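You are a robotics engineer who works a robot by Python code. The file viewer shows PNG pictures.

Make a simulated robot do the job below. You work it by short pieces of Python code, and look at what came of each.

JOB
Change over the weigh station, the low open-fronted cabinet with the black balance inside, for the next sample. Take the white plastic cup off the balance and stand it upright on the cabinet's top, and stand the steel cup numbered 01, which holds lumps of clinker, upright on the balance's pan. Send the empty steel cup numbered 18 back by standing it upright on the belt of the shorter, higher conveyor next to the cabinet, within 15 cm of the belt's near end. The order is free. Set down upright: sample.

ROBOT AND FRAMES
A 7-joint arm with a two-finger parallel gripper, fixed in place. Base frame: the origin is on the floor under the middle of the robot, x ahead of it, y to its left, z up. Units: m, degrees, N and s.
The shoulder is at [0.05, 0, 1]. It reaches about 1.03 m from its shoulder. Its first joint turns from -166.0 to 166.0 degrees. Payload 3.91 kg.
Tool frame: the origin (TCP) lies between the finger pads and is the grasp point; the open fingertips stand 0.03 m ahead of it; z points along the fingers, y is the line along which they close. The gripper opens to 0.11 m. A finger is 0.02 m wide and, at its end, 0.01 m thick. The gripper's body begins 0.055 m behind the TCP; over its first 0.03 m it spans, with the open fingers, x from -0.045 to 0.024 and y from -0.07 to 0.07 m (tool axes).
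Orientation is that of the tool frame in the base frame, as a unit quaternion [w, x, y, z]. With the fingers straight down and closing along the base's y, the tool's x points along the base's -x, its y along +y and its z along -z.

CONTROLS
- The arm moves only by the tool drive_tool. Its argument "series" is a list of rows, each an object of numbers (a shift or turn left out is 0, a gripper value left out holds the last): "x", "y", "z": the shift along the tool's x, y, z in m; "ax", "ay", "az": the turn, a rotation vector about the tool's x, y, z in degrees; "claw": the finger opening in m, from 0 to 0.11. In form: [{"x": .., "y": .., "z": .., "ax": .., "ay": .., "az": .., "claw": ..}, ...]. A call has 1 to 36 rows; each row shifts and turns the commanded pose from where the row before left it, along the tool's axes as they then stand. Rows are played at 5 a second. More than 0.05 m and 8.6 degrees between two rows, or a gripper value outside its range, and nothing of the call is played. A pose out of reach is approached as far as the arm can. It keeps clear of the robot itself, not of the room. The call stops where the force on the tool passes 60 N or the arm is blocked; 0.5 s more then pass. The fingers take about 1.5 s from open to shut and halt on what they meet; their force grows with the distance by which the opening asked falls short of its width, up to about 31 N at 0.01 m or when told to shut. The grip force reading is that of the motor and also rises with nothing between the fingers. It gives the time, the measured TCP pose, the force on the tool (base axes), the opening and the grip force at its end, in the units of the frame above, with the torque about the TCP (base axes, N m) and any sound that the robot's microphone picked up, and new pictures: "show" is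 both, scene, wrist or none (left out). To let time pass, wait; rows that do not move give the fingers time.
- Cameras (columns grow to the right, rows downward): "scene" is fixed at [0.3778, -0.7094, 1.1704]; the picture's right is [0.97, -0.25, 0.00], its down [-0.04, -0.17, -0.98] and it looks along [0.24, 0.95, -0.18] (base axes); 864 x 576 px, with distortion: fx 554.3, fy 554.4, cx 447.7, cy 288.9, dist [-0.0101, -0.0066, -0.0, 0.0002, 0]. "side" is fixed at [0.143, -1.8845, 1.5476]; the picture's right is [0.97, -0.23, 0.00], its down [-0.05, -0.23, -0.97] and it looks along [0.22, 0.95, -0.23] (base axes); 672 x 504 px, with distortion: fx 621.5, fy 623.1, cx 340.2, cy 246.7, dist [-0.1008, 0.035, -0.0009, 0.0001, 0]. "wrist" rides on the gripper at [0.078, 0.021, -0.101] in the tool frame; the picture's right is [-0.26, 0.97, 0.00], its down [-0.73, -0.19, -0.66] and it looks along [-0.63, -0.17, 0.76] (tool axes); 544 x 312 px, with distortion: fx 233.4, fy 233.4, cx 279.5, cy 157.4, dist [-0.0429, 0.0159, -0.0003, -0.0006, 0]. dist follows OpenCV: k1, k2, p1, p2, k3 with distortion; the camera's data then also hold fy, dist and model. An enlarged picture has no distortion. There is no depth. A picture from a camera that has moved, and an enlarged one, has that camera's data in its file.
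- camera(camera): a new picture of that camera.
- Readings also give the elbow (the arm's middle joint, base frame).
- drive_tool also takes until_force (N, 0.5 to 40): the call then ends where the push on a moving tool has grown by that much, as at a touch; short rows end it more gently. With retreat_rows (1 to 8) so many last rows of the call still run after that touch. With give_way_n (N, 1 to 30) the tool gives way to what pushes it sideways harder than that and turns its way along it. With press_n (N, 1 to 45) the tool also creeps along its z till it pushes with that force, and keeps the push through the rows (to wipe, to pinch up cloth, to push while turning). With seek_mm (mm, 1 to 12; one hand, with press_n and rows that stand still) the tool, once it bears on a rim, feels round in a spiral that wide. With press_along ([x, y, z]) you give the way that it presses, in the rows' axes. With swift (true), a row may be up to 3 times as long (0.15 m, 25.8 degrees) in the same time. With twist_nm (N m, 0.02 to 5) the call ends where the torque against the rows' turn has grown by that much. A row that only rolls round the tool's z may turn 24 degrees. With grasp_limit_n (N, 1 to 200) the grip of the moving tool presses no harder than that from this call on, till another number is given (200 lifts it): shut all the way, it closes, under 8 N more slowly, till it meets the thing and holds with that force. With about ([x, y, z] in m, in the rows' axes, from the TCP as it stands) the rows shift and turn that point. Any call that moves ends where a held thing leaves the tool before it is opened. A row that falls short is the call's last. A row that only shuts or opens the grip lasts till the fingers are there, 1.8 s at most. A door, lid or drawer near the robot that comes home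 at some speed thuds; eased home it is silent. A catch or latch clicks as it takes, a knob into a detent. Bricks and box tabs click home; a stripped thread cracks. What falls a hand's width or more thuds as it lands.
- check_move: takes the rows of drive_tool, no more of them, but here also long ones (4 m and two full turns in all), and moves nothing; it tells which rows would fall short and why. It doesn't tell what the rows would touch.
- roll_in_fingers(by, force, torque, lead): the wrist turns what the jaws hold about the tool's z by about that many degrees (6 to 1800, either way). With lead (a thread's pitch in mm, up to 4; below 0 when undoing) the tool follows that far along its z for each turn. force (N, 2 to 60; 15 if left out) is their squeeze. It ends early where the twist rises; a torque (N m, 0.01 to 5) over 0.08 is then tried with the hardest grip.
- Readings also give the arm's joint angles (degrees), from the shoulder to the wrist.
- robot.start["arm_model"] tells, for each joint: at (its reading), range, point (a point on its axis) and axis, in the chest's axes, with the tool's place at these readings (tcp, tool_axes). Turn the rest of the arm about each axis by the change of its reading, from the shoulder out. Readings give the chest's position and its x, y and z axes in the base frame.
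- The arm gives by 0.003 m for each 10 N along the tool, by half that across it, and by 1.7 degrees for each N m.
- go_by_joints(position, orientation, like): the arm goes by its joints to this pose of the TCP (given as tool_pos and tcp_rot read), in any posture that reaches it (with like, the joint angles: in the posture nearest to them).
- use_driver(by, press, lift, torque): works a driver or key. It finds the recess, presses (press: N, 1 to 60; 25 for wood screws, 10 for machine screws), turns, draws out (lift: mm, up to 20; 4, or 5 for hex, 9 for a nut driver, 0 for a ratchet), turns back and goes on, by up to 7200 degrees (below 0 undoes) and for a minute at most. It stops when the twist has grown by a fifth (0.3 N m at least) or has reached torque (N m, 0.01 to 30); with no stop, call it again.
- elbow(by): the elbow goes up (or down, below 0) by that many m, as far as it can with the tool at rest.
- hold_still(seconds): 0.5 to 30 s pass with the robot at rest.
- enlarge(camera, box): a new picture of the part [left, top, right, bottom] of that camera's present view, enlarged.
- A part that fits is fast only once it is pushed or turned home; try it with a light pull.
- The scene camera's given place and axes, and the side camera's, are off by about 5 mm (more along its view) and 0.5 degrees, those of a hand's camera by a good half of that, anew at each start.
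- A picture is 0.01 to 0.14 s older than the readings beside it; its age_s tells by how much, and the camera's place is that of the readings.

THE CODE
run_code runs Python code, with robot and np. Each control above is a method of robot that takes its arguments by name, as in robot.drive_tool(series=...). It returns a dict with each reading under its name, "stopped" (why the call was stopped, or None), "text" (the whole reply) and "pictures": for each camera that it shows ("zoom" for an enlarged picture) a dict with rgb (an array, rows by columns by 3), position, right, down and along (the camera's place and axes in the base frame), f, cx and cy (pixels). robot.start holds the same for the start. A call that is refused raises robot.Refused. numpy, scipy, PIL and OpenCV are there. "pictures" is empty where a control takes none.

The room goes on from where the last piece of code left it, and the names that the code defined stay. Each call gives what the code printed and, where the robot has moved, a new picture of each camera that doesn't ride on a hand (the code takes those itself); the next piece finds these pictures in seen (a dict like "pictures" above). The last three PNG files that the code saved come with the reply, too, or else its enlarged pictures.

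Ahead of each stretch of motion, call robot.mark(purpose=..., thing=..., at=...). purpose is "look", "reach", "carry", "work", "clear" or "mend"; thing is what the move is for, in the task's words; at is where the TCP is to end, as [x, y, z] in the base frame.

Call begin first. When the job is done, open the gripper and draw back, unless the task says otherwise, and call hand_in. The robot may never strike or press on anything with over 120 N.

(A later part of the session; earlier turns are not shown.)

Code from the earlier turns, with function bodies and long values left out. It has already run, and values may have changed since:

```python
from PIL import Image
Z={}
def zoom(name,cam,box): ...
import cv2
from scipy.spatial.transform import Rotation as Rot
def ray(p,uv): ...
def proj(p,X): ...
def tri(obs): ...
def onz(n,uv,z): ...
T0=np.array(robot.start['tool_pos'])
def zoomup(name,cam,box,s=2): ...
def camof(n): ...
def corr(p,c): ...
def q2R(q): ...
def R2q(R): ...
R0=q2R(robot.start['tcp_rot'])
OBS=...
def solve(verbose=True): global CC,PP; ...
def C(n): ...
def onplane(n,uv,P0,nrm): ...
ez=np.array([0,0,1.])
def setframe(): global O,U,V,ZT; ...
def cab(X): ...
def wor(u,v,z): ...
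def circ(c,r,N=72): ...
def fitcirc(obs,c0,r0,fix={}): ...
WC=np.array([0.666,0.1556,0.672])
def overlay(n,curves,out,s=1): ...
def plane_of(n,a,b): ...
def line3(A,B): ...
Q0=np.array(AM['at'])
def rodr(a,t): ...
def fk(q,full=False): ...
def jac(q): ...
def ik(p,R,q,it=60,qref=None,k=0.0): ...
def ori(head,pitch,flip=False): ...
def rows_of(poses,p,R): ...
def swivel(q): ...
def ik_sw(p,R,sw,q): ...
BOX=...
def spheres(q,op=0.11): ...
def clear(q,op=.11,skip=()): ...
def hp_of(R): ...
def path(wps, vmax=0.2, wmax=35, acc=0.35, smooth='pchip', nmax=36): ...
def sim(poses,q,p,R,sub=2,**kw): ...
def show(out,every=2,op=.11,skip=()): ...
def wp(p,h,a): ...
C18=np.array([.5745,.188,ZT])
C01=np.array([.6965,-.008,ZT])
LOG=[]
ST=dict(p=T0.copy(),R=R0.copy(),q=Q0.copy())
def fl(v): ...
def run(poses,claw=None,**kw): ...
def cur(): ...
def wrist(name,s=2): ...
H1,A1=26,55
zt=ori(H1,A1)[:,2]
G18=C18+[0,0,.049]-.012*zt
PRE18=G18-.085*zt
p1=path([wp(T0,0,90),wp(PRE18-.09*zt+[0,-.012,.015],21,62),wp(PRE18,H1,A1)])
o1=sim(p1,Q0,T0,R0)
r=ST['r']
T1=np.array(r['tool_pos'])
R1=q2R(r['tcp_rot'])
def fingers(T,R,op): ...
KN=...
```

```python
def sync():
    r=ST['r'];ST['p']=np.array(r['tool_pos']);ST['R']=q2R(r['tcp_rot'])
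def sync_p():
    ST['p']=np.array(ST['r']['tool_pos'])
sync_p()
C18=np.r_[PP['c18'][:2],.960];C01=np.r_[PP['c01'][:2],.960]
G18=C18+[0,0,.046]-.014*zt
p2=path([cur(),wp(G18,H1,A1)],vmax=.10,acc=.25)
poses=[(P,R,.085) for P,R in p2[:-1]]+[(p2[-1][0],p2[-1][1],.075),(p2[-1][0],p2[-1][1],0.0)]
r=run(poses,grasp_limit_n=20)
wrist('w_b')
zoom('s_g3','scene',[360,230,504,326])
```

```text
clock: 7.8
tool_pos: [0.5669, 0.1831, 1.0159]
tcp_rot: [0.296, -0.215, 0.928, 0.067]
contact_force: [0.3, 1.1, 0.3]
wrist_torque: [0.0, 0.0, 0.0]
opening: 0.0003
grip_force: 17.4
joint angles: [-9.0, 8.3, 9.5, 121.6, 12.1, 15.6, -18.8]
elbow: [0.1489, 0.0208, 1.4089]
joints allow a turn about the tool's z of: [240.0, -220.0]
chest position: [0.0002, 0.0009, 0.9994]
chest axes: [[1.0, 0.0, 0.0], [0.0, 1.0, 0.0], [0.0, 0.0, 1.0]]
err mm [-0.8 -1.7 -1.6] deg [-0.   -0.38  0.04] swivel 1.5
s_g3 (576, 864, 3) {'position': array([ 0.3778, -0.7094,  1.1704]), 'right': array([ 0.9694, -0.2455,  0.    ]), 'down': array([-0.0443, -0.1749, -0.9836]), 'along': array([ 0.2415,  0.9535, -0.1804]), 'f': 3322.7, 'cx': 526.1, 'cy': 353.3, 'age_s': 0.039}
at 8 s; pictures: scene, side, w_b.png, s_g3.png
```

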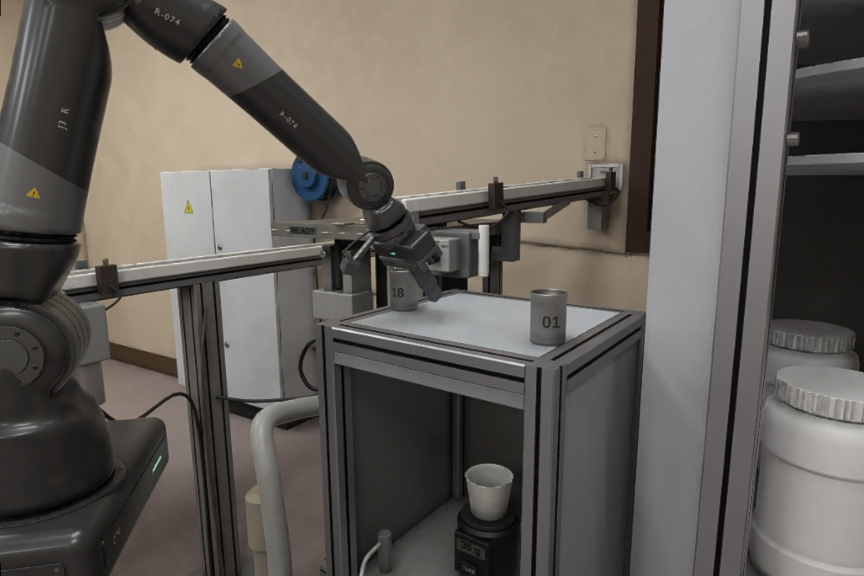

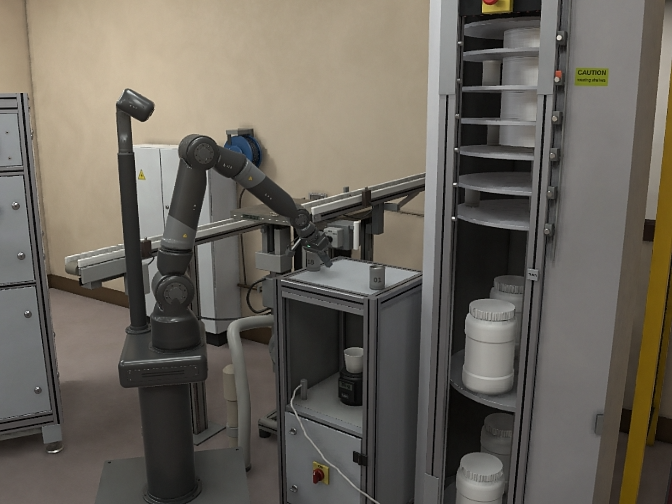

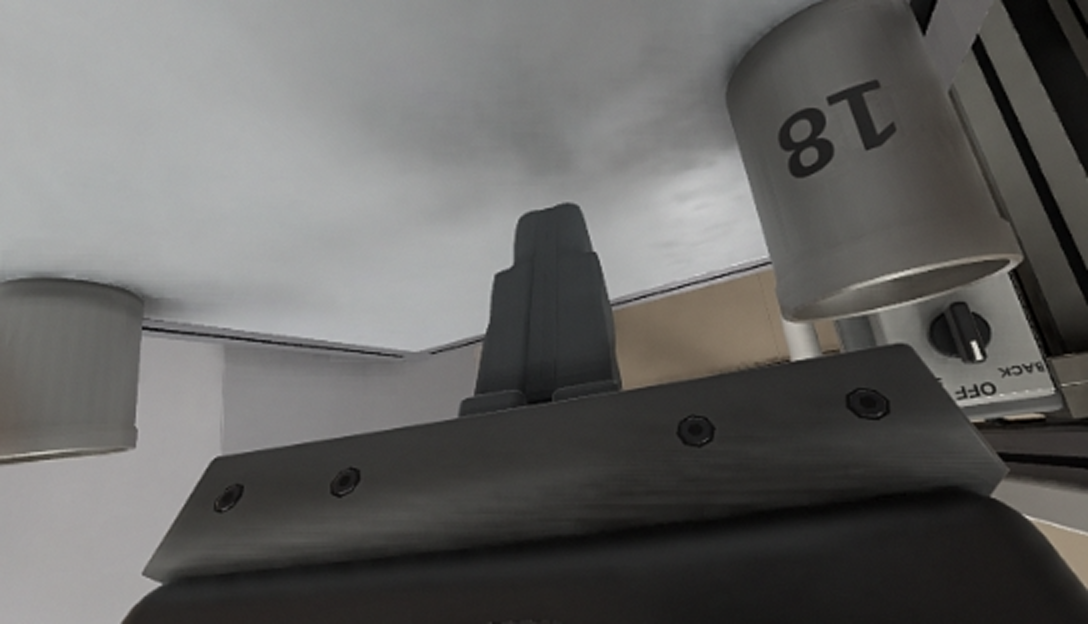

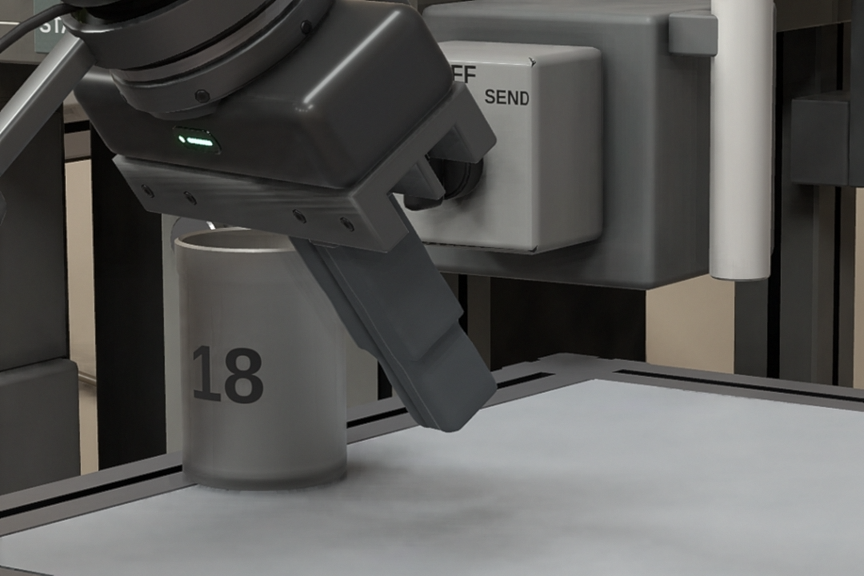

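```python
zoom('s_g4','scene',[360,230,504,326])
zoom('d_g4','side',[280,225,392,309])
zoomup('w_b2','wrist',[340,0,544,180])
print(np.abs(Z['s_g4']['rgb'].astype(int)-Z['s_g3']['rgb']).mean())
print('earlier rim (s_g2):',onplane('s_g2',(426,549),1.031*ez,ez),'now:',onplane('s_g3',(260,240),1.031*ez,ez))
print(fitcirc([('s_g3',[(174,241),(260,251),(215,231),(215,249)]),('w_b',[(1023,258),(782,314),(900,268),(905,302),(830,320)])],[.52,.24,1.031],.026,fix={2:1.031,3:.026}))
```

```text
s_g4 (576, 864, 3) {'position': array([ 0.3778, -0.7094,  1.1704]), 'right': array([ 0.9694, -0.2455,  0.    ]), 'down': array([-0.0443, -0.1749, -0.9836]), 'along': array([ 0.2415,  0.9535, -0.1804]), 'f': 3322.7, 'cx': 526.1, 'cy': 353.3, 'age_s': 0.039}
d_g4 (506, 672, 3) {'position': array([ 0.143 , -1.8845,  1.5476]), 'right': array([ 0.9743, -0.2251,  0.    ]), 'down': array([-0.0524, -0.2268, -0.9725]), 'along': array([ 0.2189,  0.9476, -0.2328]), 'f': 3722.8, 'cx': 361.1, 'cy': 131.0, 'age_s': 0.02}
0.8053338530949932
earlier rim (s_g2): [0.5457 0.2391 1.031 ] now: [0.5359 0.2616 1.031 ]
(array([0.5365, 0.262 , 1.031 , 0.026 ]), array([ 0.6, -1.1, -0.6, -1.6, -2.7, -0.5,  1.3,  0.1,  2.6, -0. , -0.4]))
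at 8 s; pictures: s_g4.png, d_g4.png, w_b2.png
```

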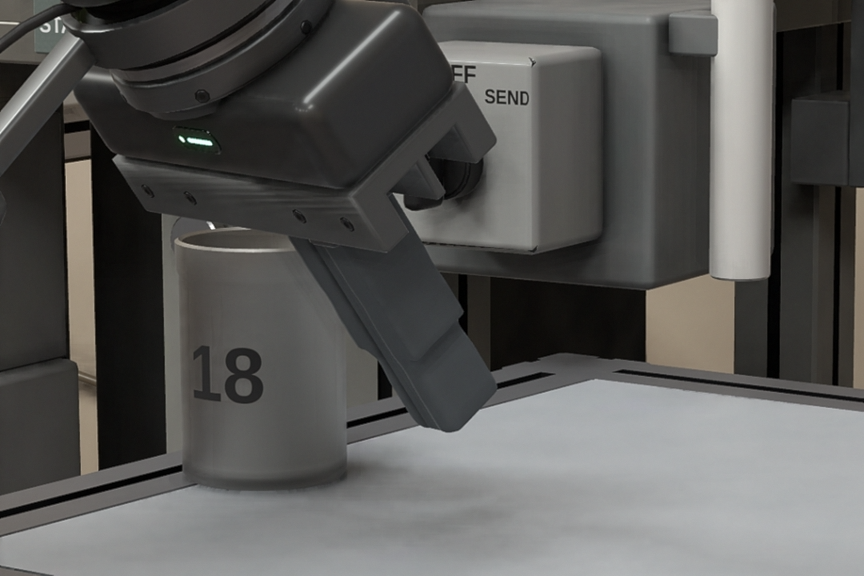

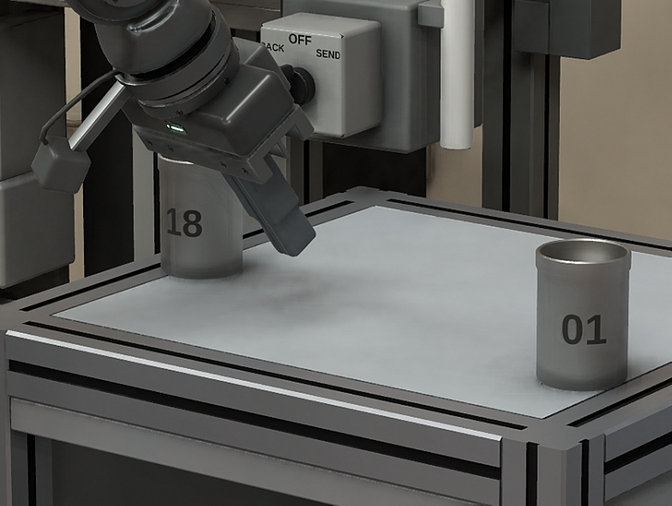

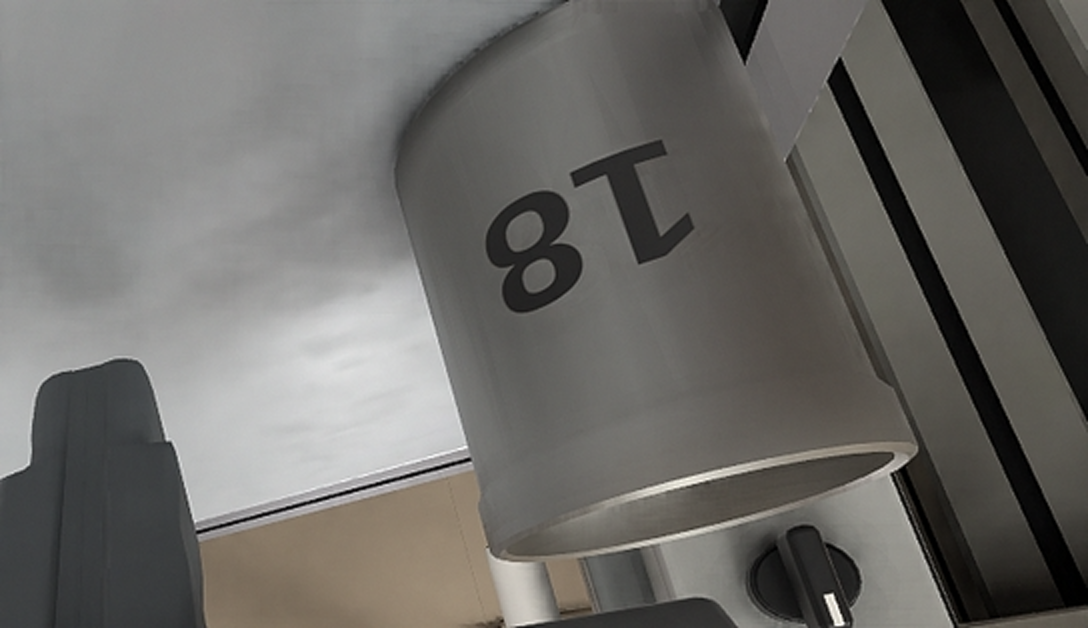

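```python
sync_p()
C18=np.array([.5365,.262,.960])
H1=30;zt=ori(H1,A1)[:,2]
G18=C18+[0,0,.046]-.014*zt
PRE18=G18-.07*zt
z0=ST['R'][:,2]
pa=ST['p']-.05*z0; pb=(ST['p']+G18)/2-.085*zt
pm=path([cur(),wp(pa+[-.001,.003,0],26,A1),wp(pb,28,A1),wp(PRE18,H1,A1)],vmax=.13,acc=.3)
cl=np.minimum(.085,np.arange(1,len(pm)+1)*.016)
for (P,R),c in zip(pm,cl): print((P-C18).round(3),round(c,3))
robot.mark(purpose='mend',thing='steel cup 18',at=fl(G18))
r=run([(P,R,c) for (P,R),c in zip(pm,cl)])
wrist('w_c')
overlay('w_c',[circ(C18+[0,0,.071],.026),circ(C18,.0245),circ(C01+[0,0,.071],.026)],'o1.png')
zoom('s_g5','scene',[360,230,504,326])
overlay('s_g5',[circ(C18+[0,0,.071],.026),circ(C18,.0245)],'o2.png')
```

```text
[ 0.028 -0.081  0.061] 0.016
[ 0.019 -0.086  0.075] 0.032
[ 0.005 -0.088  0.096] 0.048
[-0.012 -0.083  0.113] 0.064
[-0.029 -0.069  0.126] 0.08
[-0.038 -0.046  0.124] 0.085
[-0.041 -0.03   0.118] 0.085
[-0.042 -0.024  0.115] 0.085
clock: 9.7
tool_pos: [0.4952, 0.2392, 1.0756]
tcp_rot: [0.289, -0.247, 0.922, 0.078]
contact_force: [-0.4, -0.4, -0.9]
wrist_torque: [-0.01, 0.04, 0.03]
opening: 0.0847
grip_force: 0.1
joint angles: [-12.0, -1.6, 15.4, 123.4, 4.8, 23.5, -6.2]
elbow: [0.0734, 0.0142, 1.423]
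joints allow a turn about the tool's z of: [180.0, -160.0]
chest position: [0.0003, 0.001, 0.9994]
chest axes: [[1.0, 0.0, -0.0001], [0.0, 1.0, -0.0001], [0.0001, 0.0001, 1.0]]
err mm [0.4 1.3 0.8] deg [-0.04  0.18  0.01] swivel -0.5
s_g5 (576, 864, 3) {'position': array([ 0.3778, -0.7094,  1.1704]), 'right': array([ 0.9694, -0.2455,  0.    ]), 'down': array([-0.0443, -0.1749, -0.9836]), 'along': array([ 0.2415,  0.9535, -0.1804]), 'f': 3322.7, 'cx': 526.1, 'cy': 353.3, 'age_s': 0.045}
at 10 s; pictures: scene, side, o1.png, s_g5.png, o2.png
```

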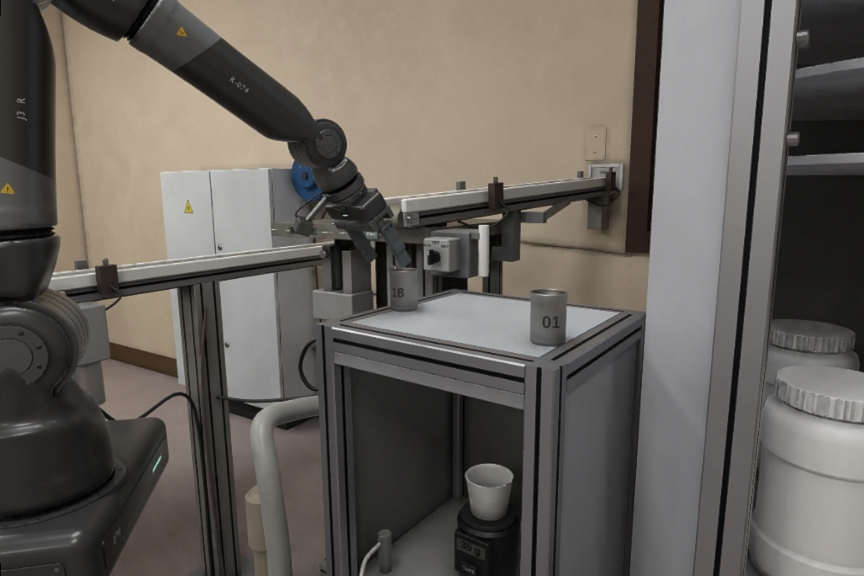

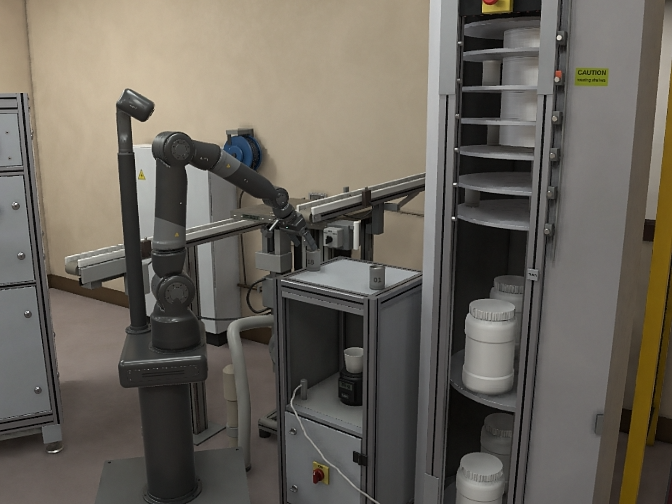

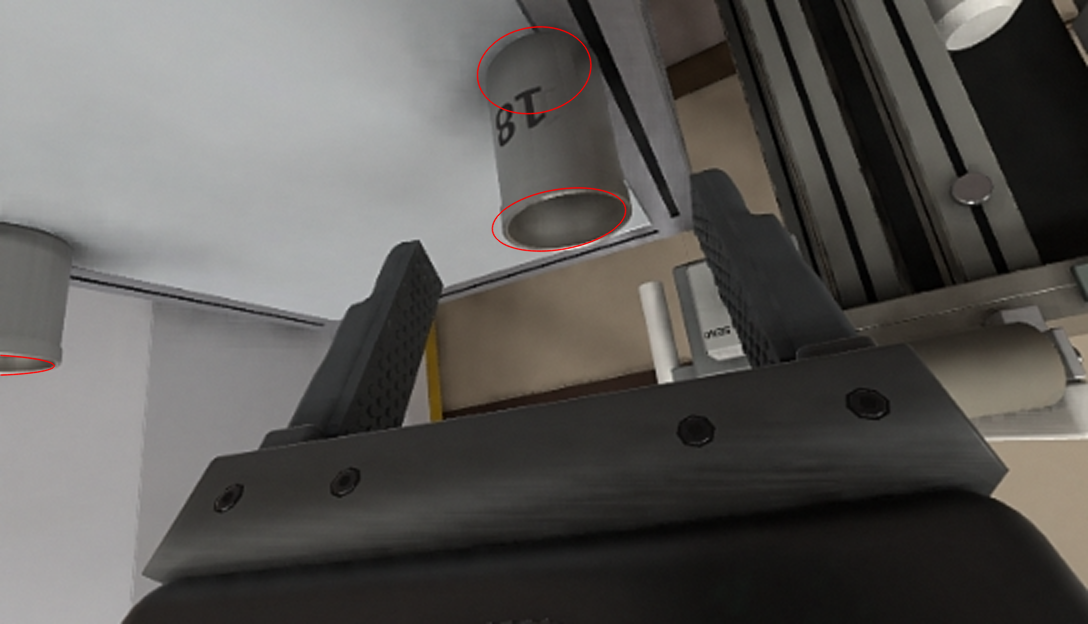

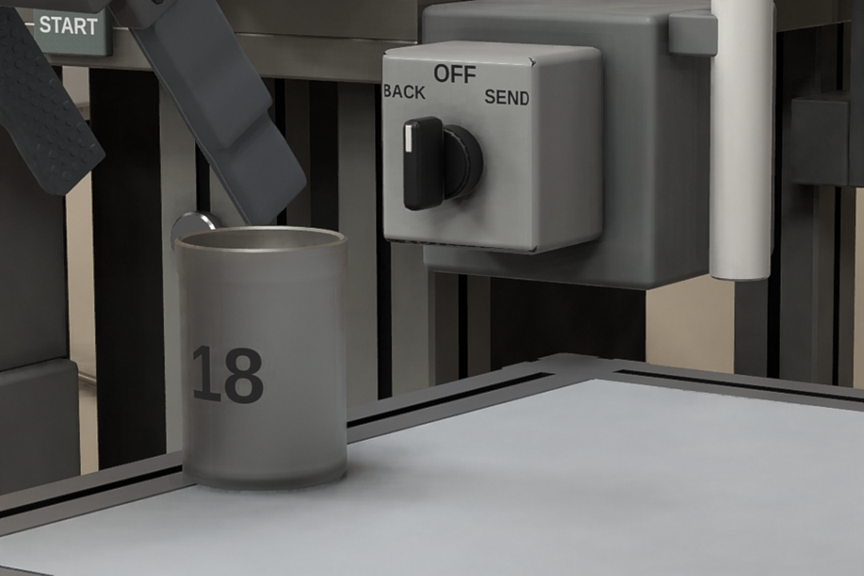

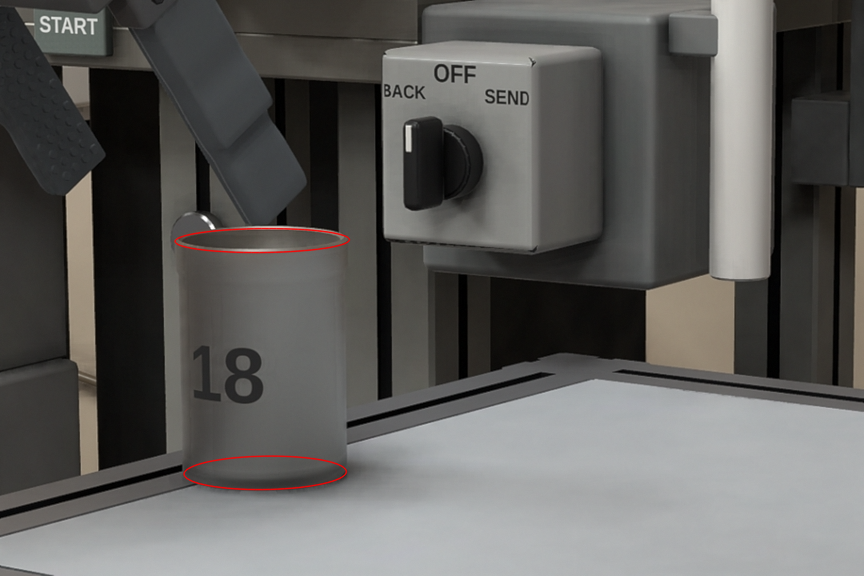

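```python
def unchanged(name,cam,box,roi):
    p=robot.enlarge(camera=cam,box=box)['pictures']['zoom']
    a=cv2.GaussianBlur(p['rgb'].astype(np.float32),(5,5),0);b=cv2.GaussianBlur(Z[name]['rgb'].astype(np.float32),(5,5),0)
    d=np.abs(a-b)[roi[1]:roi[3],roi[0]:roi[2]].mean();print('picture change',d);return d<2.5
assert unchanged('s_g5','scene',[360,230,504,326],(160,220,370,500))
Cw=onplane('w_c',(566,219),1.031*ez,ez);print(Cw)
C18=np.array([.5358,.2638,.960]);G18=C18+[0,0,.046]-.014*zt
sync_p()
p2=path([cur(),wp(G18,H1,A1)],vmax=.10,acc=.25)
poses=[(P,R,.085) for P,R in p2[:-1]]+[(p2[-1][0],p2[-1][1],.075),(p2[-1][0],p2[-1][1],0.0)]
robot.mark(purpose='reach',thing='steel cup 18',at=fl(G18))
r=run(poses,grasp_limit_n=20)
wrist('w_d')
zoom('s_g6','scene',[340,230,484,326]);
```

```text
picture change 0.35103837
[0.5331 0.2638 1.031 ]
clock: 12.5
tool_pos: [0.5288, 0.2603, 1.0173]
tcp_rot: [0.29, -0.247, 0.921, 0.078]
contact_force: [-0.3, -1.7, 0.3]
wrist_torque: [0.02, 0.02, 0.01]
opening: 0.0507
grip_force: 18.5
joint angles: [-14.8, 7.9, 14.3, 122.2, -4.1, 15.2, 2.0]
elbow: [0.1383, 0.0338, 1.4092]
joints allow a turn about the tool's z of: [230.0, -230.0]
chest position: [0.0002, 0.0009, 0.9994]
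chest axes: [[1.0, 0.0, 0.0], [0.0, 1.0, 0.0], [0.0, 0.0, 1.0]]
err mm [-0.   0.5 -0.2] deg [0.   0.04 0.03] swivel 2.1
s_g6 (576, 864, 3) {'position': array([ 0.3778, -0.7094,  1.1704]), 'right': array([ 0.9694, -0.2455,  0.    ]), 'down': array([-0.0443, -0.1749, -0.9836]), 'along': array([ 0.2415,  0.9535, -0.1804]), 'f': 3322.7, 'cx': 646.2, 'cy': 353.3, 'age_s': 0.022}
at 13 s; pictures: scene, side, w_d.png, s_g6.png
```

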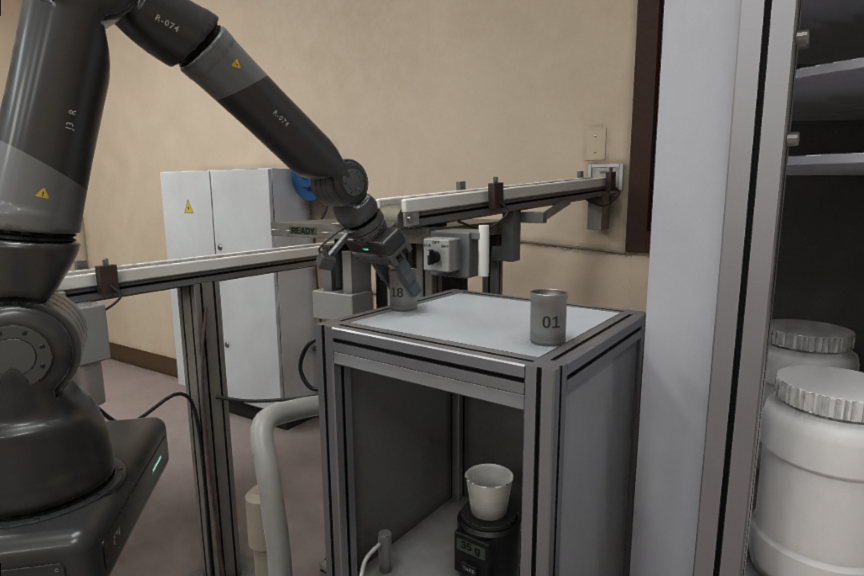

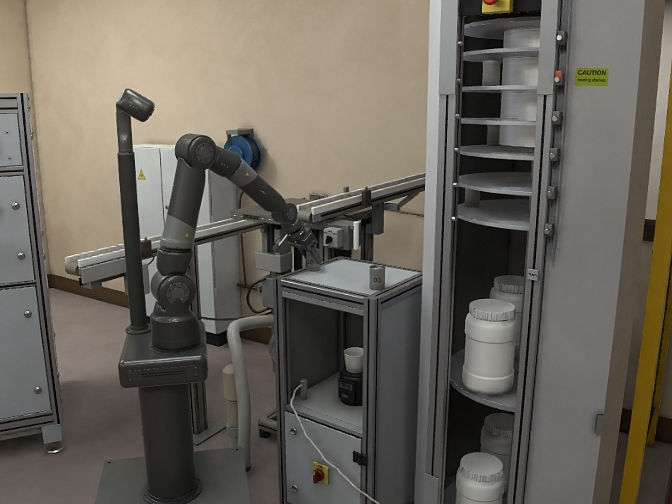

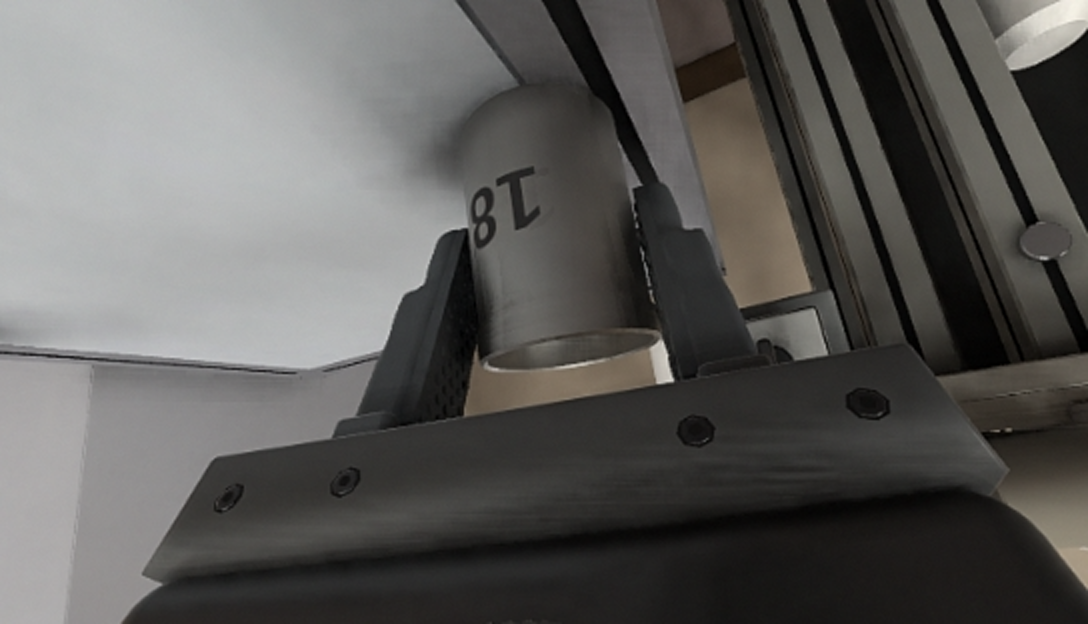

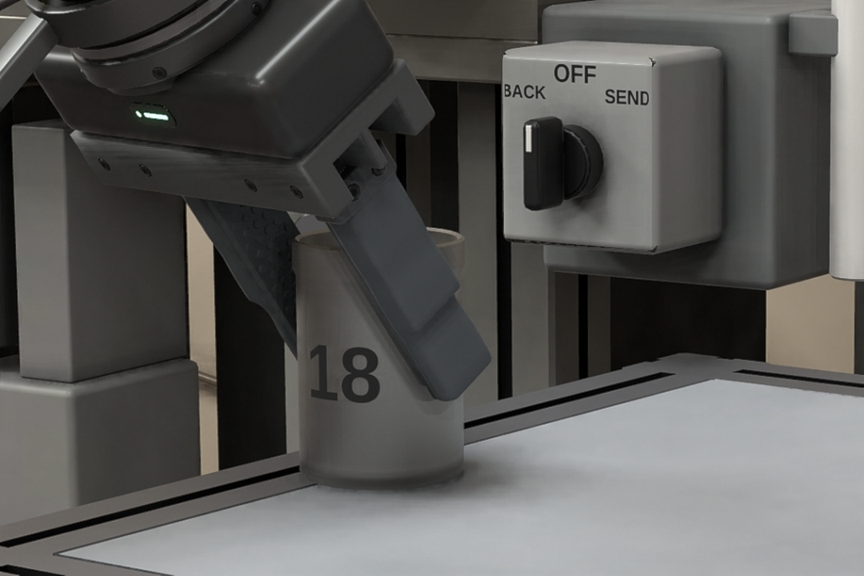

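```python
sync_p()
Rg=ori(H1,A1);base_t=Rg.T@(C18-ST['p']);print('cup base in tool',base_t)
HC,AC=38,A1-3.6
hd=np.array([np.cos(np.radians(HC)),np.sin(np.radians(HC)),0])
BT=np.array([.599,.531,1.138])
Rc=ori(HC,AC)
HOV=BT+[0,0,.052]-.015*hd-Rc@base_t
p3=path([cur(),wp(ST['p']+[0,.002,.045],H1,A1),wp([.532,.31,1.185],33,A1-1.5),wp([.555,.43,1.255],37,AC),wp(HOV,HC,AC)],vmax=.2)
for P,R in p3: print((P+R@base_t).round(3))
o3=sim(p3,ST['q'],ST['p'],ST['R']);print(o3[-1][0],swivel(o3[-1][0]))
robot.mark(purpose='carry',thing='steel cup 18',at=fl(BT-Rc@base_t))
r=run(p3)
wrist('w_e')
zoom('s_h1','scene',[364,130,508,226]);
```

```text
cup base in tool [ 0.0265 -0.0005  0.0514]
[0.536 0.264 0.967]
[0.536 0.265 0.985]
[0.536 0.267 1.016]
[0.536 0.276 1.053]
[0.538 0.29  1.087]
[0.539 0.309 1.12 ]
[0.543 0.334 1.148]
[0.548 0.363 1.171]
[0.555 0.396 1.189]
[0.563 0.432 1.198]
[0.572 0.468 1.198]
[0.58  0.498 1.195]
[0.585 0.516 1.192]
[0.587 0.522 1.19 ]
[-32.9073  25.5697  20.3703  65.1672 -18.9709  53.2775  16.6977] 10.405241425822874
clock: 15.7
tool_pos: [0.5778, 0.5147, 1.2478]
tcp_rot: [0.311, -0.305, 0.894, 0.106]
contact_force: [0.5, -0.3, -1.7]
wrist_torque: [-0.02, 0.03, 0.0]
opening: 0.0507
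grip_force: 17.2
joint angles: [-33.3, 25.5, 19.7, 65.1, -18.7, 53.5, 16.8]
elbow: [0.2205, 0.127, 1.3635]
joints allow a turn about the tool's z of: [170.0, -200.0]
chest position: [0.0003, 0.001, 0.9994]
chest axes: [[1.0, 0.0, -0.0001], [0.0, 1.0, -0.0001], [0.0001, 0.0001, 1.0]]
err mm [-0.1 -0.4  1.1] deg [-0.16  0.18 -0.33] swivel 10.1
s_h1 (576, 864, 3) {'position': array([ 0.3778, -0.7094,  1.1704]), 'right': array([ 0.9694, -0.2455,  0.    ]), 'down': array([-0.0443, -0.1749, -0.9836]), 'along': array([ 0.2415,  0.9535, -0.1804]), 'f': 3319.8, 'cx': 502.0, 'cy': 952.7, 'age_s': 0.049}
at 16 s; pictures: scene, side, w_e.png, s_h1.png
```

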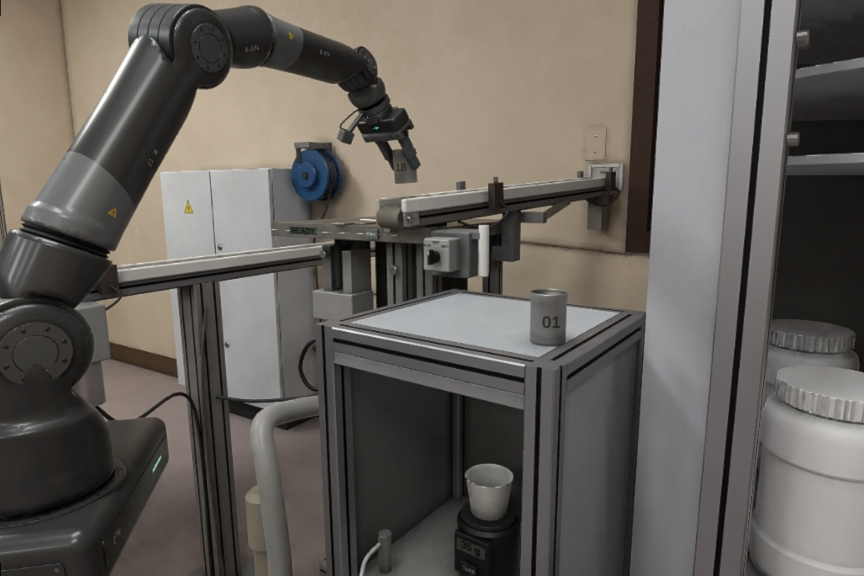

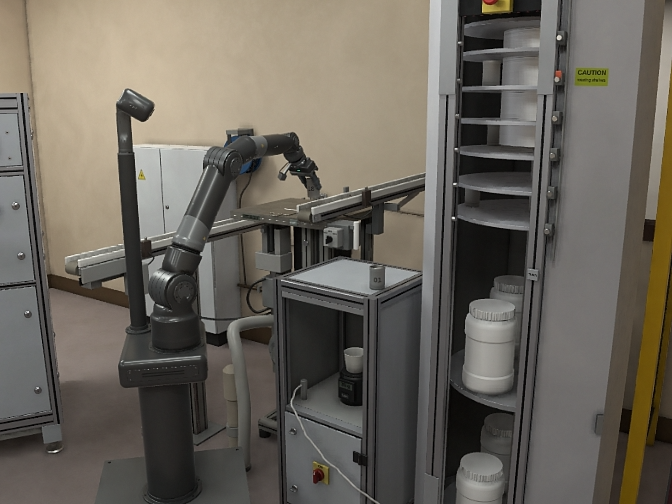

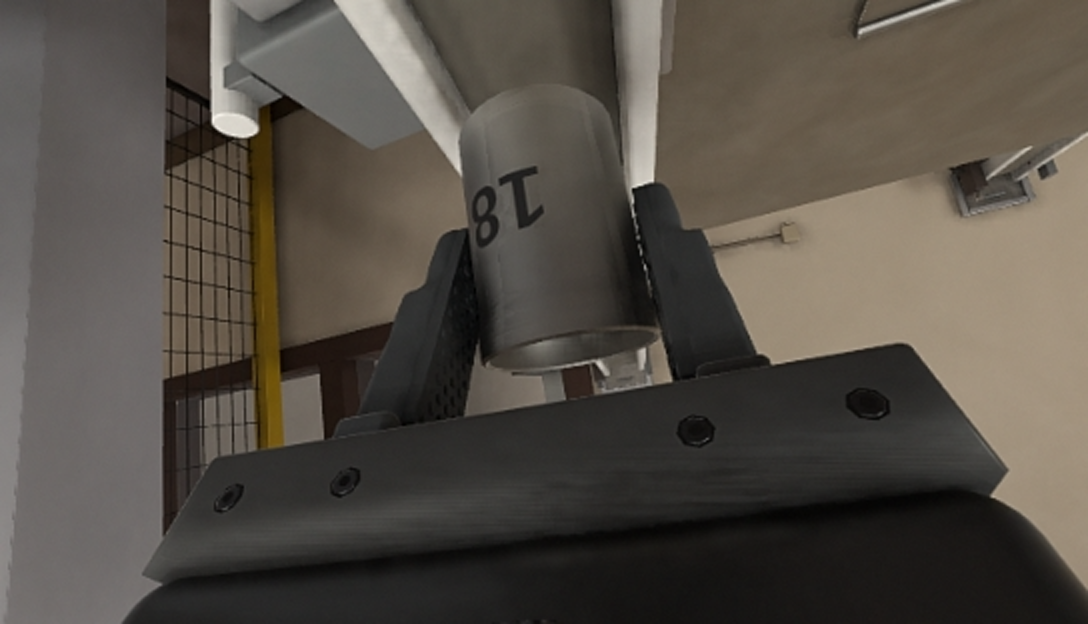

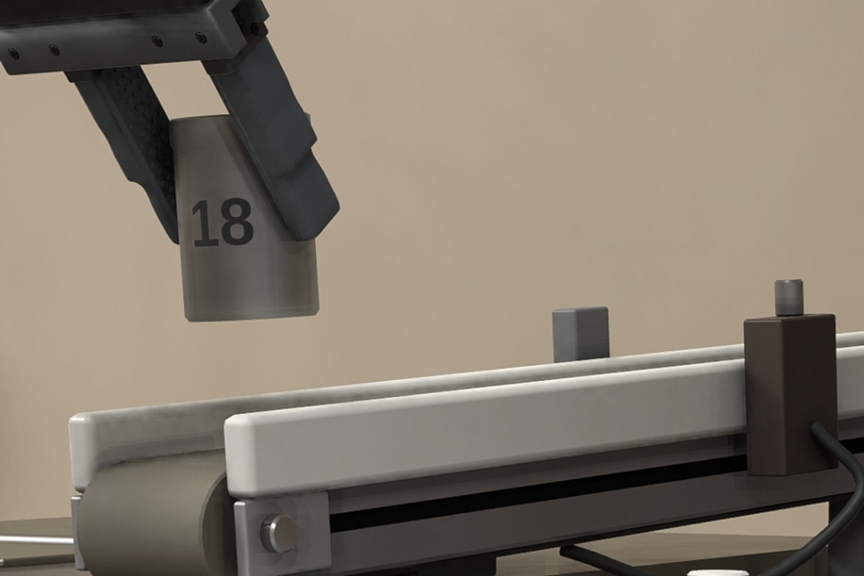

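```python
zoomup('w_e2','wrist',[160,0,350,110])
nl=np.array([-hd[1],hd[0],0]);sl=np.tan(np.radians(3.6))
nb=ez-sl*hd;nb/=np.linalg.norm(nb)
RT=np.array([.547,.492,1.153])
def bel(X): return np.array([(X-BT)@hd,(X-BT)@nl,X[2]])
for uv in [(335,0),(398,90),(461,176),(662,0),(658,90),(654,182)]:
    print(uv,bel(onplane('w_e',uv,RT-.002*ez,nb)))
for uv in [(402,0),(470,110),(613,0),(618,100)]:
    print('belt',uv,bel(onplane('w_e',uv,RT-.018*ez,nb)))
r=ST['r'];Tm=np.array(r['tool_pos']);Rm=q2R(r['tcp_rot'])
print('cup',bel(Tm+Rm@base_t), proj(C('w_e'),PP['tube']))
def ln(l,z,s0=-.07,s1=.25): return np.array([BT*[1,1,0]+s*hd+l*nl+(z+sl*(s+.065))*ez for s in np.linspace(s0,s1,30)])
overlay('w_e2',[ln(.045,1.153),ln(-.045,1.153),ln(.033,1.153),ln(-.033,1.153)],'o1.png')
```

```text
(335, 0) [-0.049  -0.0426  1.152 ]
(398, 90) [-0.0116 -0.045   1.1544]
(461, 176) [ 0.0497 -0.0478  1.1582]
(662, 0) [-0.0153  0.05    1.1541]
(658, 90) [0.0268 0.0481 1.1568]
(654, 182) [0.1018 0.0447 1.1615]
belt (402, 0) [-0.0293 -0.0315  1.1372]
belt (470, 110) [ 0.028  -0.0318  1.1408]
belt (613, 0) [-0.0048  0.036   1.1388]
belt (618, 100) [0.0481 0.0326 1.1421]
cup [-0.0156 -0.0003  1.1911] [229.9566 126.8011]
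at 16 s; pictures: w_e2.png, o1.png
```

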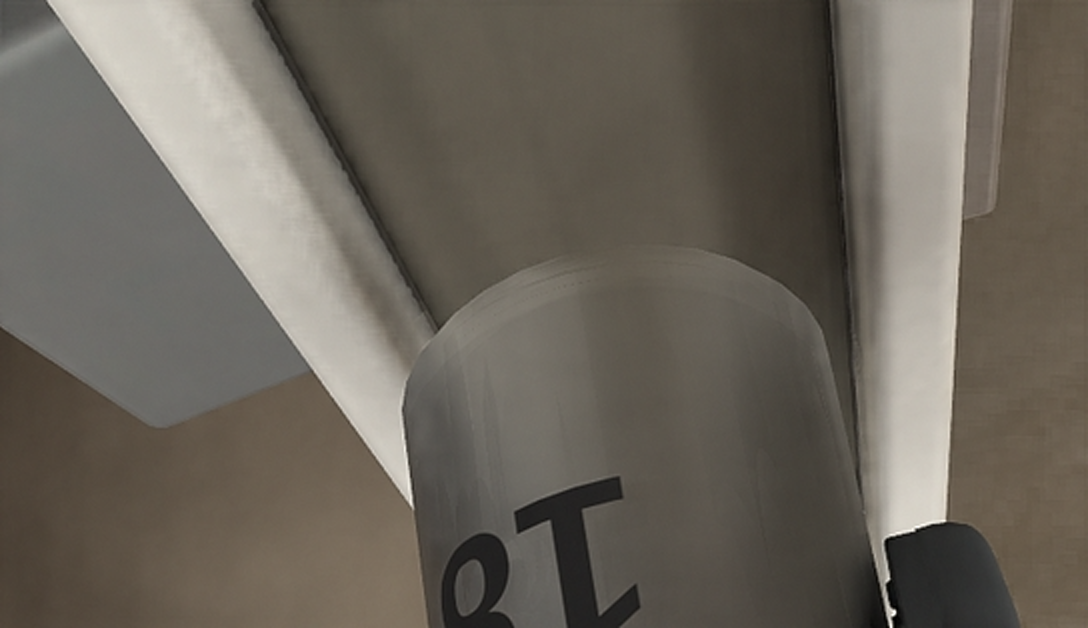

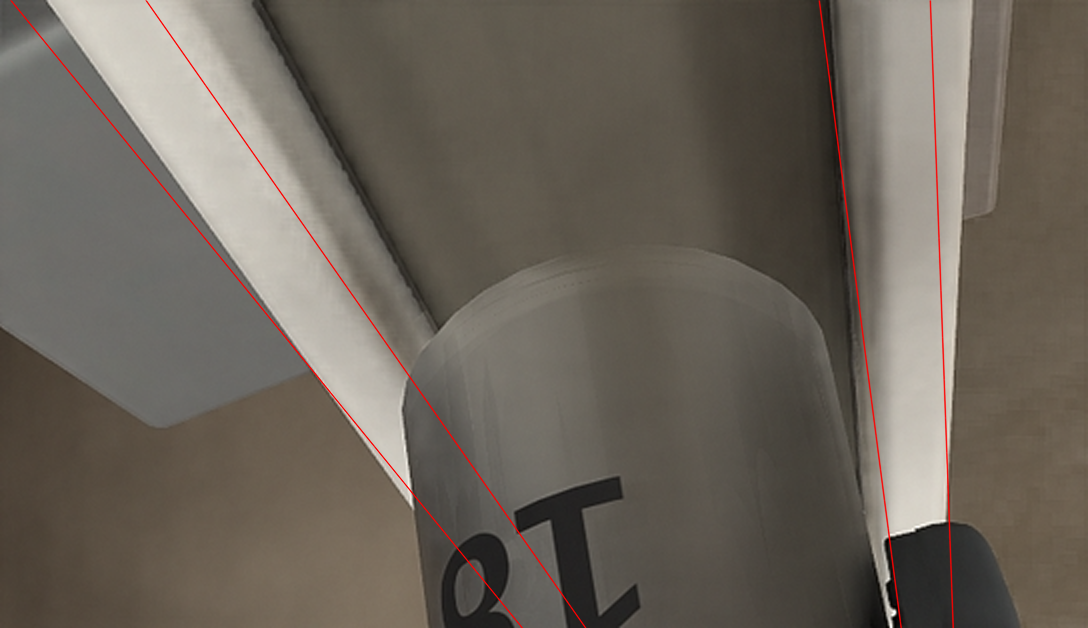

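```python
sync_p()
HC=35.5;Rc=ori(HC,AC)
BT2=BT+.002*nl+[0,0,.0005]
END=BT2-Rc@base_t
pa=path([cur(),wp(END+[0,0,.028]-.002*hd,HC,AC),wp(END+[0,0,.005],HC,AC)],vmax=.025,wmax=10,acc=.2)
pb=[(END+[0,0,z],Rc) for z in np.arange(.0035,-.0071,-.0015)]
print(len(pa),len(pb))
robot.mark(purpose='carry',thing='steel cup 18',at=fl(END))
r=run(pa+pb,until_force=4)
print('base',bel(np.array(r['tool_pos'])+q2R(r['tcp_rot'])@base_t))
wrist('w_f')
zoom('s_h2','scene',[364,140,508,236]);
```

```text
11 8
clock: 19.0
tool_pos: [0.5898, 0.5259, 1.1984]
tcp_rot: [0.314, -0.289, 0.899, 0.104]
contact_force: [0.7, -0.5, -1.1]
wrist_torque: [-0.02, 0.02, 0.02]
opening: 0.0502
grip_force: 16.1
joint angles: [-34.8, 27.5, 17.7, 68.8, -20.9, 48.0, 21.2]
elbow: [0.2291, 0.1411, 1.3527]
joints allow a turn about the tool's z of: [190.0, -210.0]
chest position: [0.0003, 0.001, 0.9994]
chest axes: [[1.0, 0.0, -0.0001], [0.0, 1.0, -0.0001], [0.0001, 0.0001, 1.0]]
stopped in row 14: the force on the tool changed by as much as was asked; the commanded pose now lies on the row's line, as far along as the tool got
err mm [ 1.6 -0.4 10.2] deg [0.26 0.18 0.25] swivel 9.3
base [0.001  0.001  1.1417]
s_h2 (576, 864, 3) {'position': array([ 0.3778, -0.7094,  1.1704]), 'right': array([ 0.9694, -0.2455,  0.    ]), 'down': array([-0.0443, -0.1749, -0.9836]), 'along': array([ 0.2415,  0.9535, -0.1804]), 'f': 3319.8, 'cx': 502.0, 'cy': 892.6, 'age_s': 0.044}
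at 19 s; pictures: scene, side, w_f.png, s_h2.png
```

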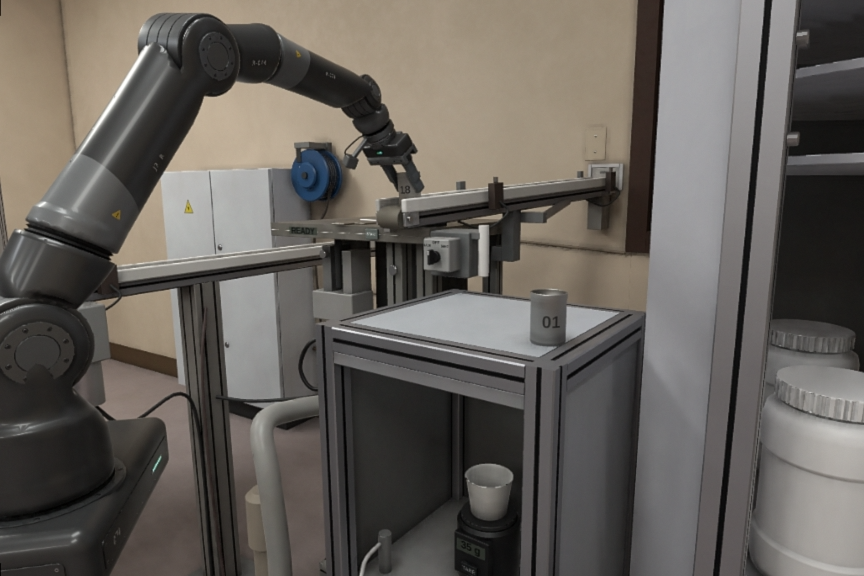

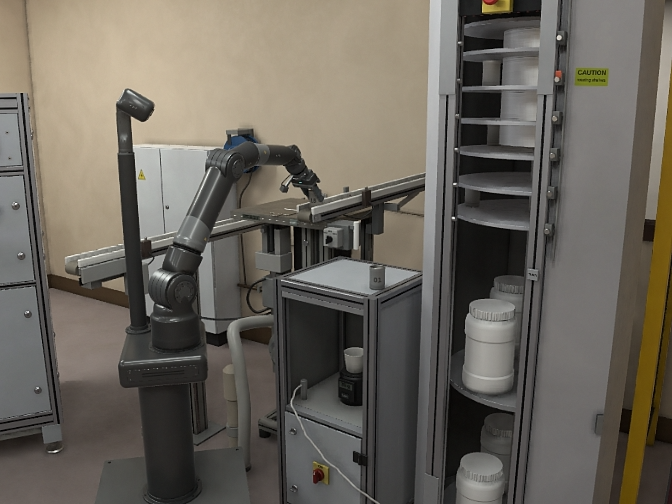

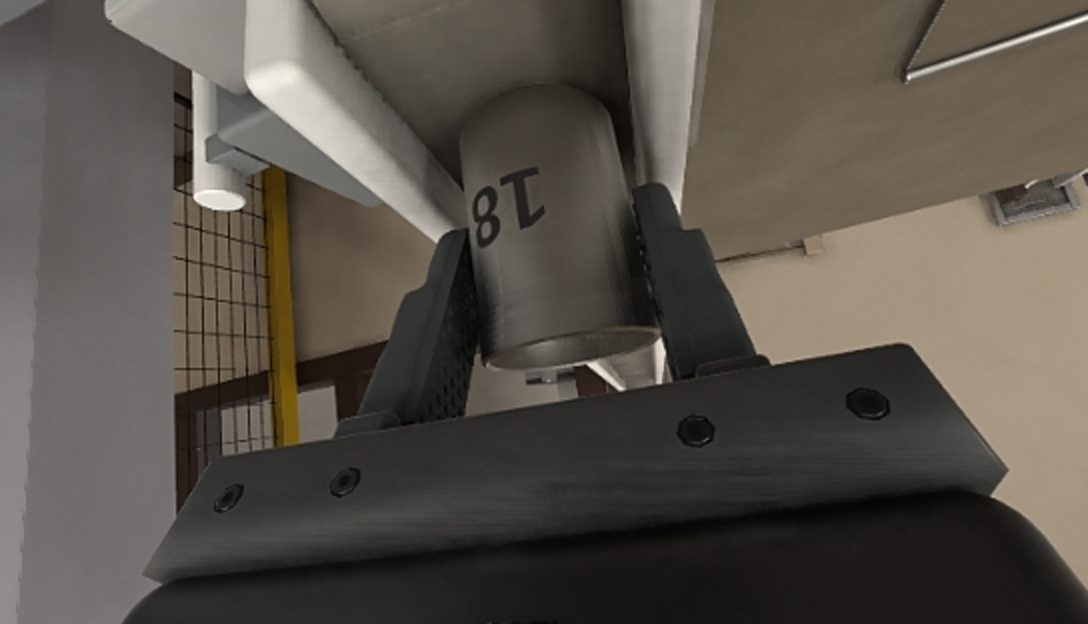

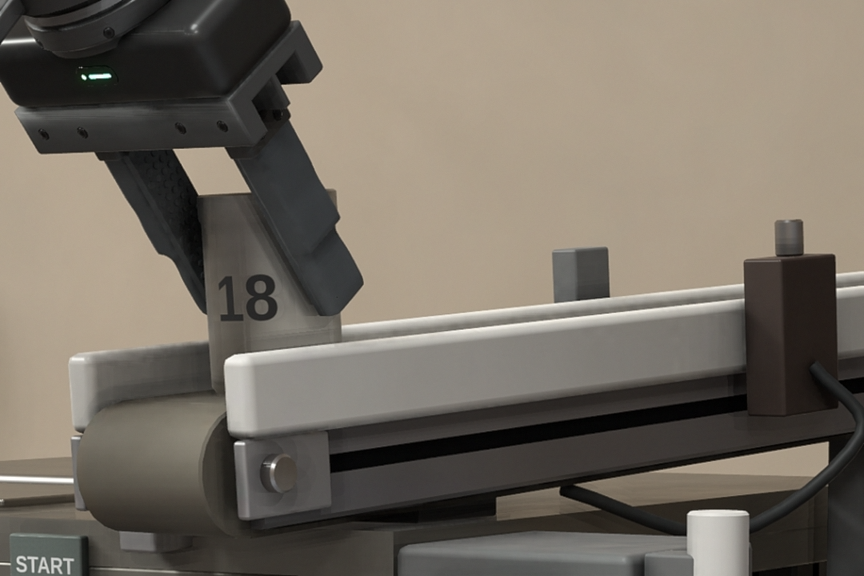

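```python
BOX['tall']=((-.9,.02,0),(-.30,.6,2.2))
print(cab(np.array([[.17,-.2,.8],[.17,.2,.8]])))
def cw(u,v,z,h,a): return wp(wor(u,v,z),h,a)
def full(sw0,hb,ht,a,ulane=-.04,verbose=False):
    Rb=ori(hb,a);zb=Rb[:,2];hv=zb*[1,1,0];hv/=np.linalg.norm(hv)
    Gw=np.r_[WC[:2],.643]-.008*zb
    Rt=ori(ht,a);z_t=Rt[:,2];htv=z_t*[1,1,0];htv/=np.linalg.norm(htv)
    Pw=wor(0.0,.065,.960+.041)-.008*z_t
    G1=C01+[0,0,.043]-.008*z_t
    B1=np.r_[WC[:2],.602+.043]-.008*zb
    Pa=cw(ulane,-.12,1.03,ht,a)
    segs=[('down',[Pa,cw(ulane,-.12,.86,(ht+hb)/2,a),cw(.0,-.06,.715,hb,a),wp(Gw-.11*hv+[0,0,.02],hb,a),wp(Gw,hb,a)]),
     ('out',[wp(Gw,hb,a),wp(Gw+[0,0,.022]-.02*hv,hb,a),cw(.01,-.03,.71,hb,a),cw(ulane,-.125,.84,(ht+hb)/2,a),cw(ulane,-.115,1.0,ht,a),wp(Pw+[0,0,.04]-.08*htv,ht,a),wp(Pw+[0,0,.012],ht,a),wp(Pw,ht,a)]),
     ('to01',[wp(Pw,ht,a),wp(Pw-.09*z_t,ht,a),wp(G1-.09*z_t,ht,a),wp(G1,ht,a)]),
     ('in',[wp(G1,ht,a),wp(G1+[0,0,.025]-.02*htv,ht,a),cw(-.10,-.10,1.01,ht,a),cw(ulane,-.115,.85,(ht+hb)/2,a),cw(.01,-.03,.71,hb,a),wp(B1+[0,0,.022]-.02*hv,hb,a),wp(B1,hb,a)])]
    p,R=np.array(Pa[:3]),ori(*Pa[3:])
    q,e=ik_sw(p,R,sw0,[60,50,sw0,130,0,0,-60]) if True else None
    best=[]
    for seed in([60,50,60,130,-60,-25,0],[60,50,60,130,60,-25,-120],[60,50,60,130,0,25,-60]):
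        best.append(ik_sw(p,R,sw0,seed))
    res=[]
    for q,e in best:
        if e>.5 or any(np.abs(q-r_[0]).max()<1 for r_ in res):continue
        qs=q;pp,RR=p,R;info=[];allq=[q]
        for nm,w in segs:
            ps=path(w,vmax=.17);o=sim(ps,qs,pp,RR,sub=1);qs=o[-1][0];pp,RR=ps[-1]
            Q=np.array([x[0] for x in o]);allq+=list(Q)
            cl=min(clear(x,skip=('finger','body','cam')) for x in Q[::2].tolist()+[Q[-1]])
            info.append((nm,round(swivel(qs)),cl,round(max(x[1] for x in o),3)))
            if verbose: print(nm);show(o)
        A=np.array(allq);res.append((q,np.abs(np.diff(A,axis=0)).max(0).round(0),A.min(0).round(0),A.max(0).round(0),info))
    return res
import time;t0=time.time()
for sw0,hb,ht,a in [(70,30,25,30),(80,35,25,30),(70,41,41,30),(80,30,15,30)]:
    for q,dv,lo,hi,info in full(sw0,hb,ht,a):
        print((sw0,hb,ht,a),q.round(0),'\n  step',dv,'lo',lo,'hi',hi,'\n  ',info)
print(time.time()-t0)
```

```text
[[ 0.0532 -0.4505  0.8   ]
 [ 0.3551 -0.1881  0.8   ]]
(70, 30, 25, 30) [ 103.   64.  107.  144. -101.   25.   46.] 
  step [6. 6. 5. 5. 9. 4. 7.] lo [  55.   59.   63.  112. -164.   18.   42.] hi [103. 118. 109. 147. -97.  46.  76.] 
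   [('down', 106, (0.068, 'bal', 'flange'), np.float64(0.02)), ('out', 69, (0.06, 'top', 'flange'), np.float64(0.018)), ('to01', 67, (0.062, 'top', 'flange'), np.float64(0.0)), ('in', 106, (0.064, 'top', 'wrist'), np.float64(0.01))]
(70, 30, 25, 30) [ 103.   64.  107.  144.   79.  -25. -134.] 
  step [7. 8. 7. 5. 8. 7. 6.] lo [  54.   41.   63.  112.   10.  -45. -134.] hi [103. 118. 107. 147.  81.  -4. -97.] 
   [('down', 105, (0.064, 'bal', 'flange'), np.float64(0.013)), ('out', 62, (0.06, 'top', 'flange'), np.float64(0.018)), ('to01', 58, (0.062, 'top', 'flange'), np.float64(0.0)), ('in', 106, (0.065, 'top', 'wrist'), np.float64(0.0))]
(80, 35, 25, 30) [  99.   73.  110.  144. -100.   34.   42.] 
  step [7. 7. 5. 5. 8. 5. 7.] lo [  55.   53.   65.  111. -162.   12.   34.] hi [101. 118. 110. 147. -96.  40.  79.] 
   [('down', 105, (0.064, 'bal', 'flange'), np.float64(0.004)), ('out', 66, (0.06, 'top', 'flange'), np.float64(0.011)), ('to01', 62, (0.062, 'top', 'flange'), np.float64(0.0)), ('in', 106, (0.066, 'bal', 'flange'), np.float64(0.0))]
(80, 35, 25, 30) [  99.   73.  110.  144.   80.  -34. -138.] 
  step [7. 7. 5. 5. 8. 5. 7.] lo [  55.   53.   65.  111.   18.  -40. -146.] hi [ 101.  118.  110.  147.   84.  -12. -101.] 
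   [('down', 105, (0.064, 'bal', 'flange'), np.float64(0.004)), ('out', 66, (0.06, 'top', 'flange'), np.float64(0.011)), ('to01', 62, (0.062, 'top', 'flange'), np.float64(0.0)), ('in', 106, (0.066, 'bal', 'flange'), np.float64(0.0))]
(70, 41, 41, 30) [103.  64. 103. 138. -50.  20. -15.] 
  step [ 9. 11.  9.  5. 21. 10. 14.] lo [  32.   33.   38.  109. -150.  -37.  -44.] hi [103. 118. 103. 142. -31.  36.  34.] 
   [('down', 47, (0.029, 'top', 'fore'), np.float64(0.0)), ('out', 33, (0.029, 'top', 'fore'), np.float64(0.0)), ('to01', 73, (0.062, 'top', 'flange'), np.float64(0.0)), ('in', 106, (0.066, 'bal', 'flange'), np.float64(0.0))]
1.6473498344421387
at 19 s; pictures: none, as the robot has not moved
```

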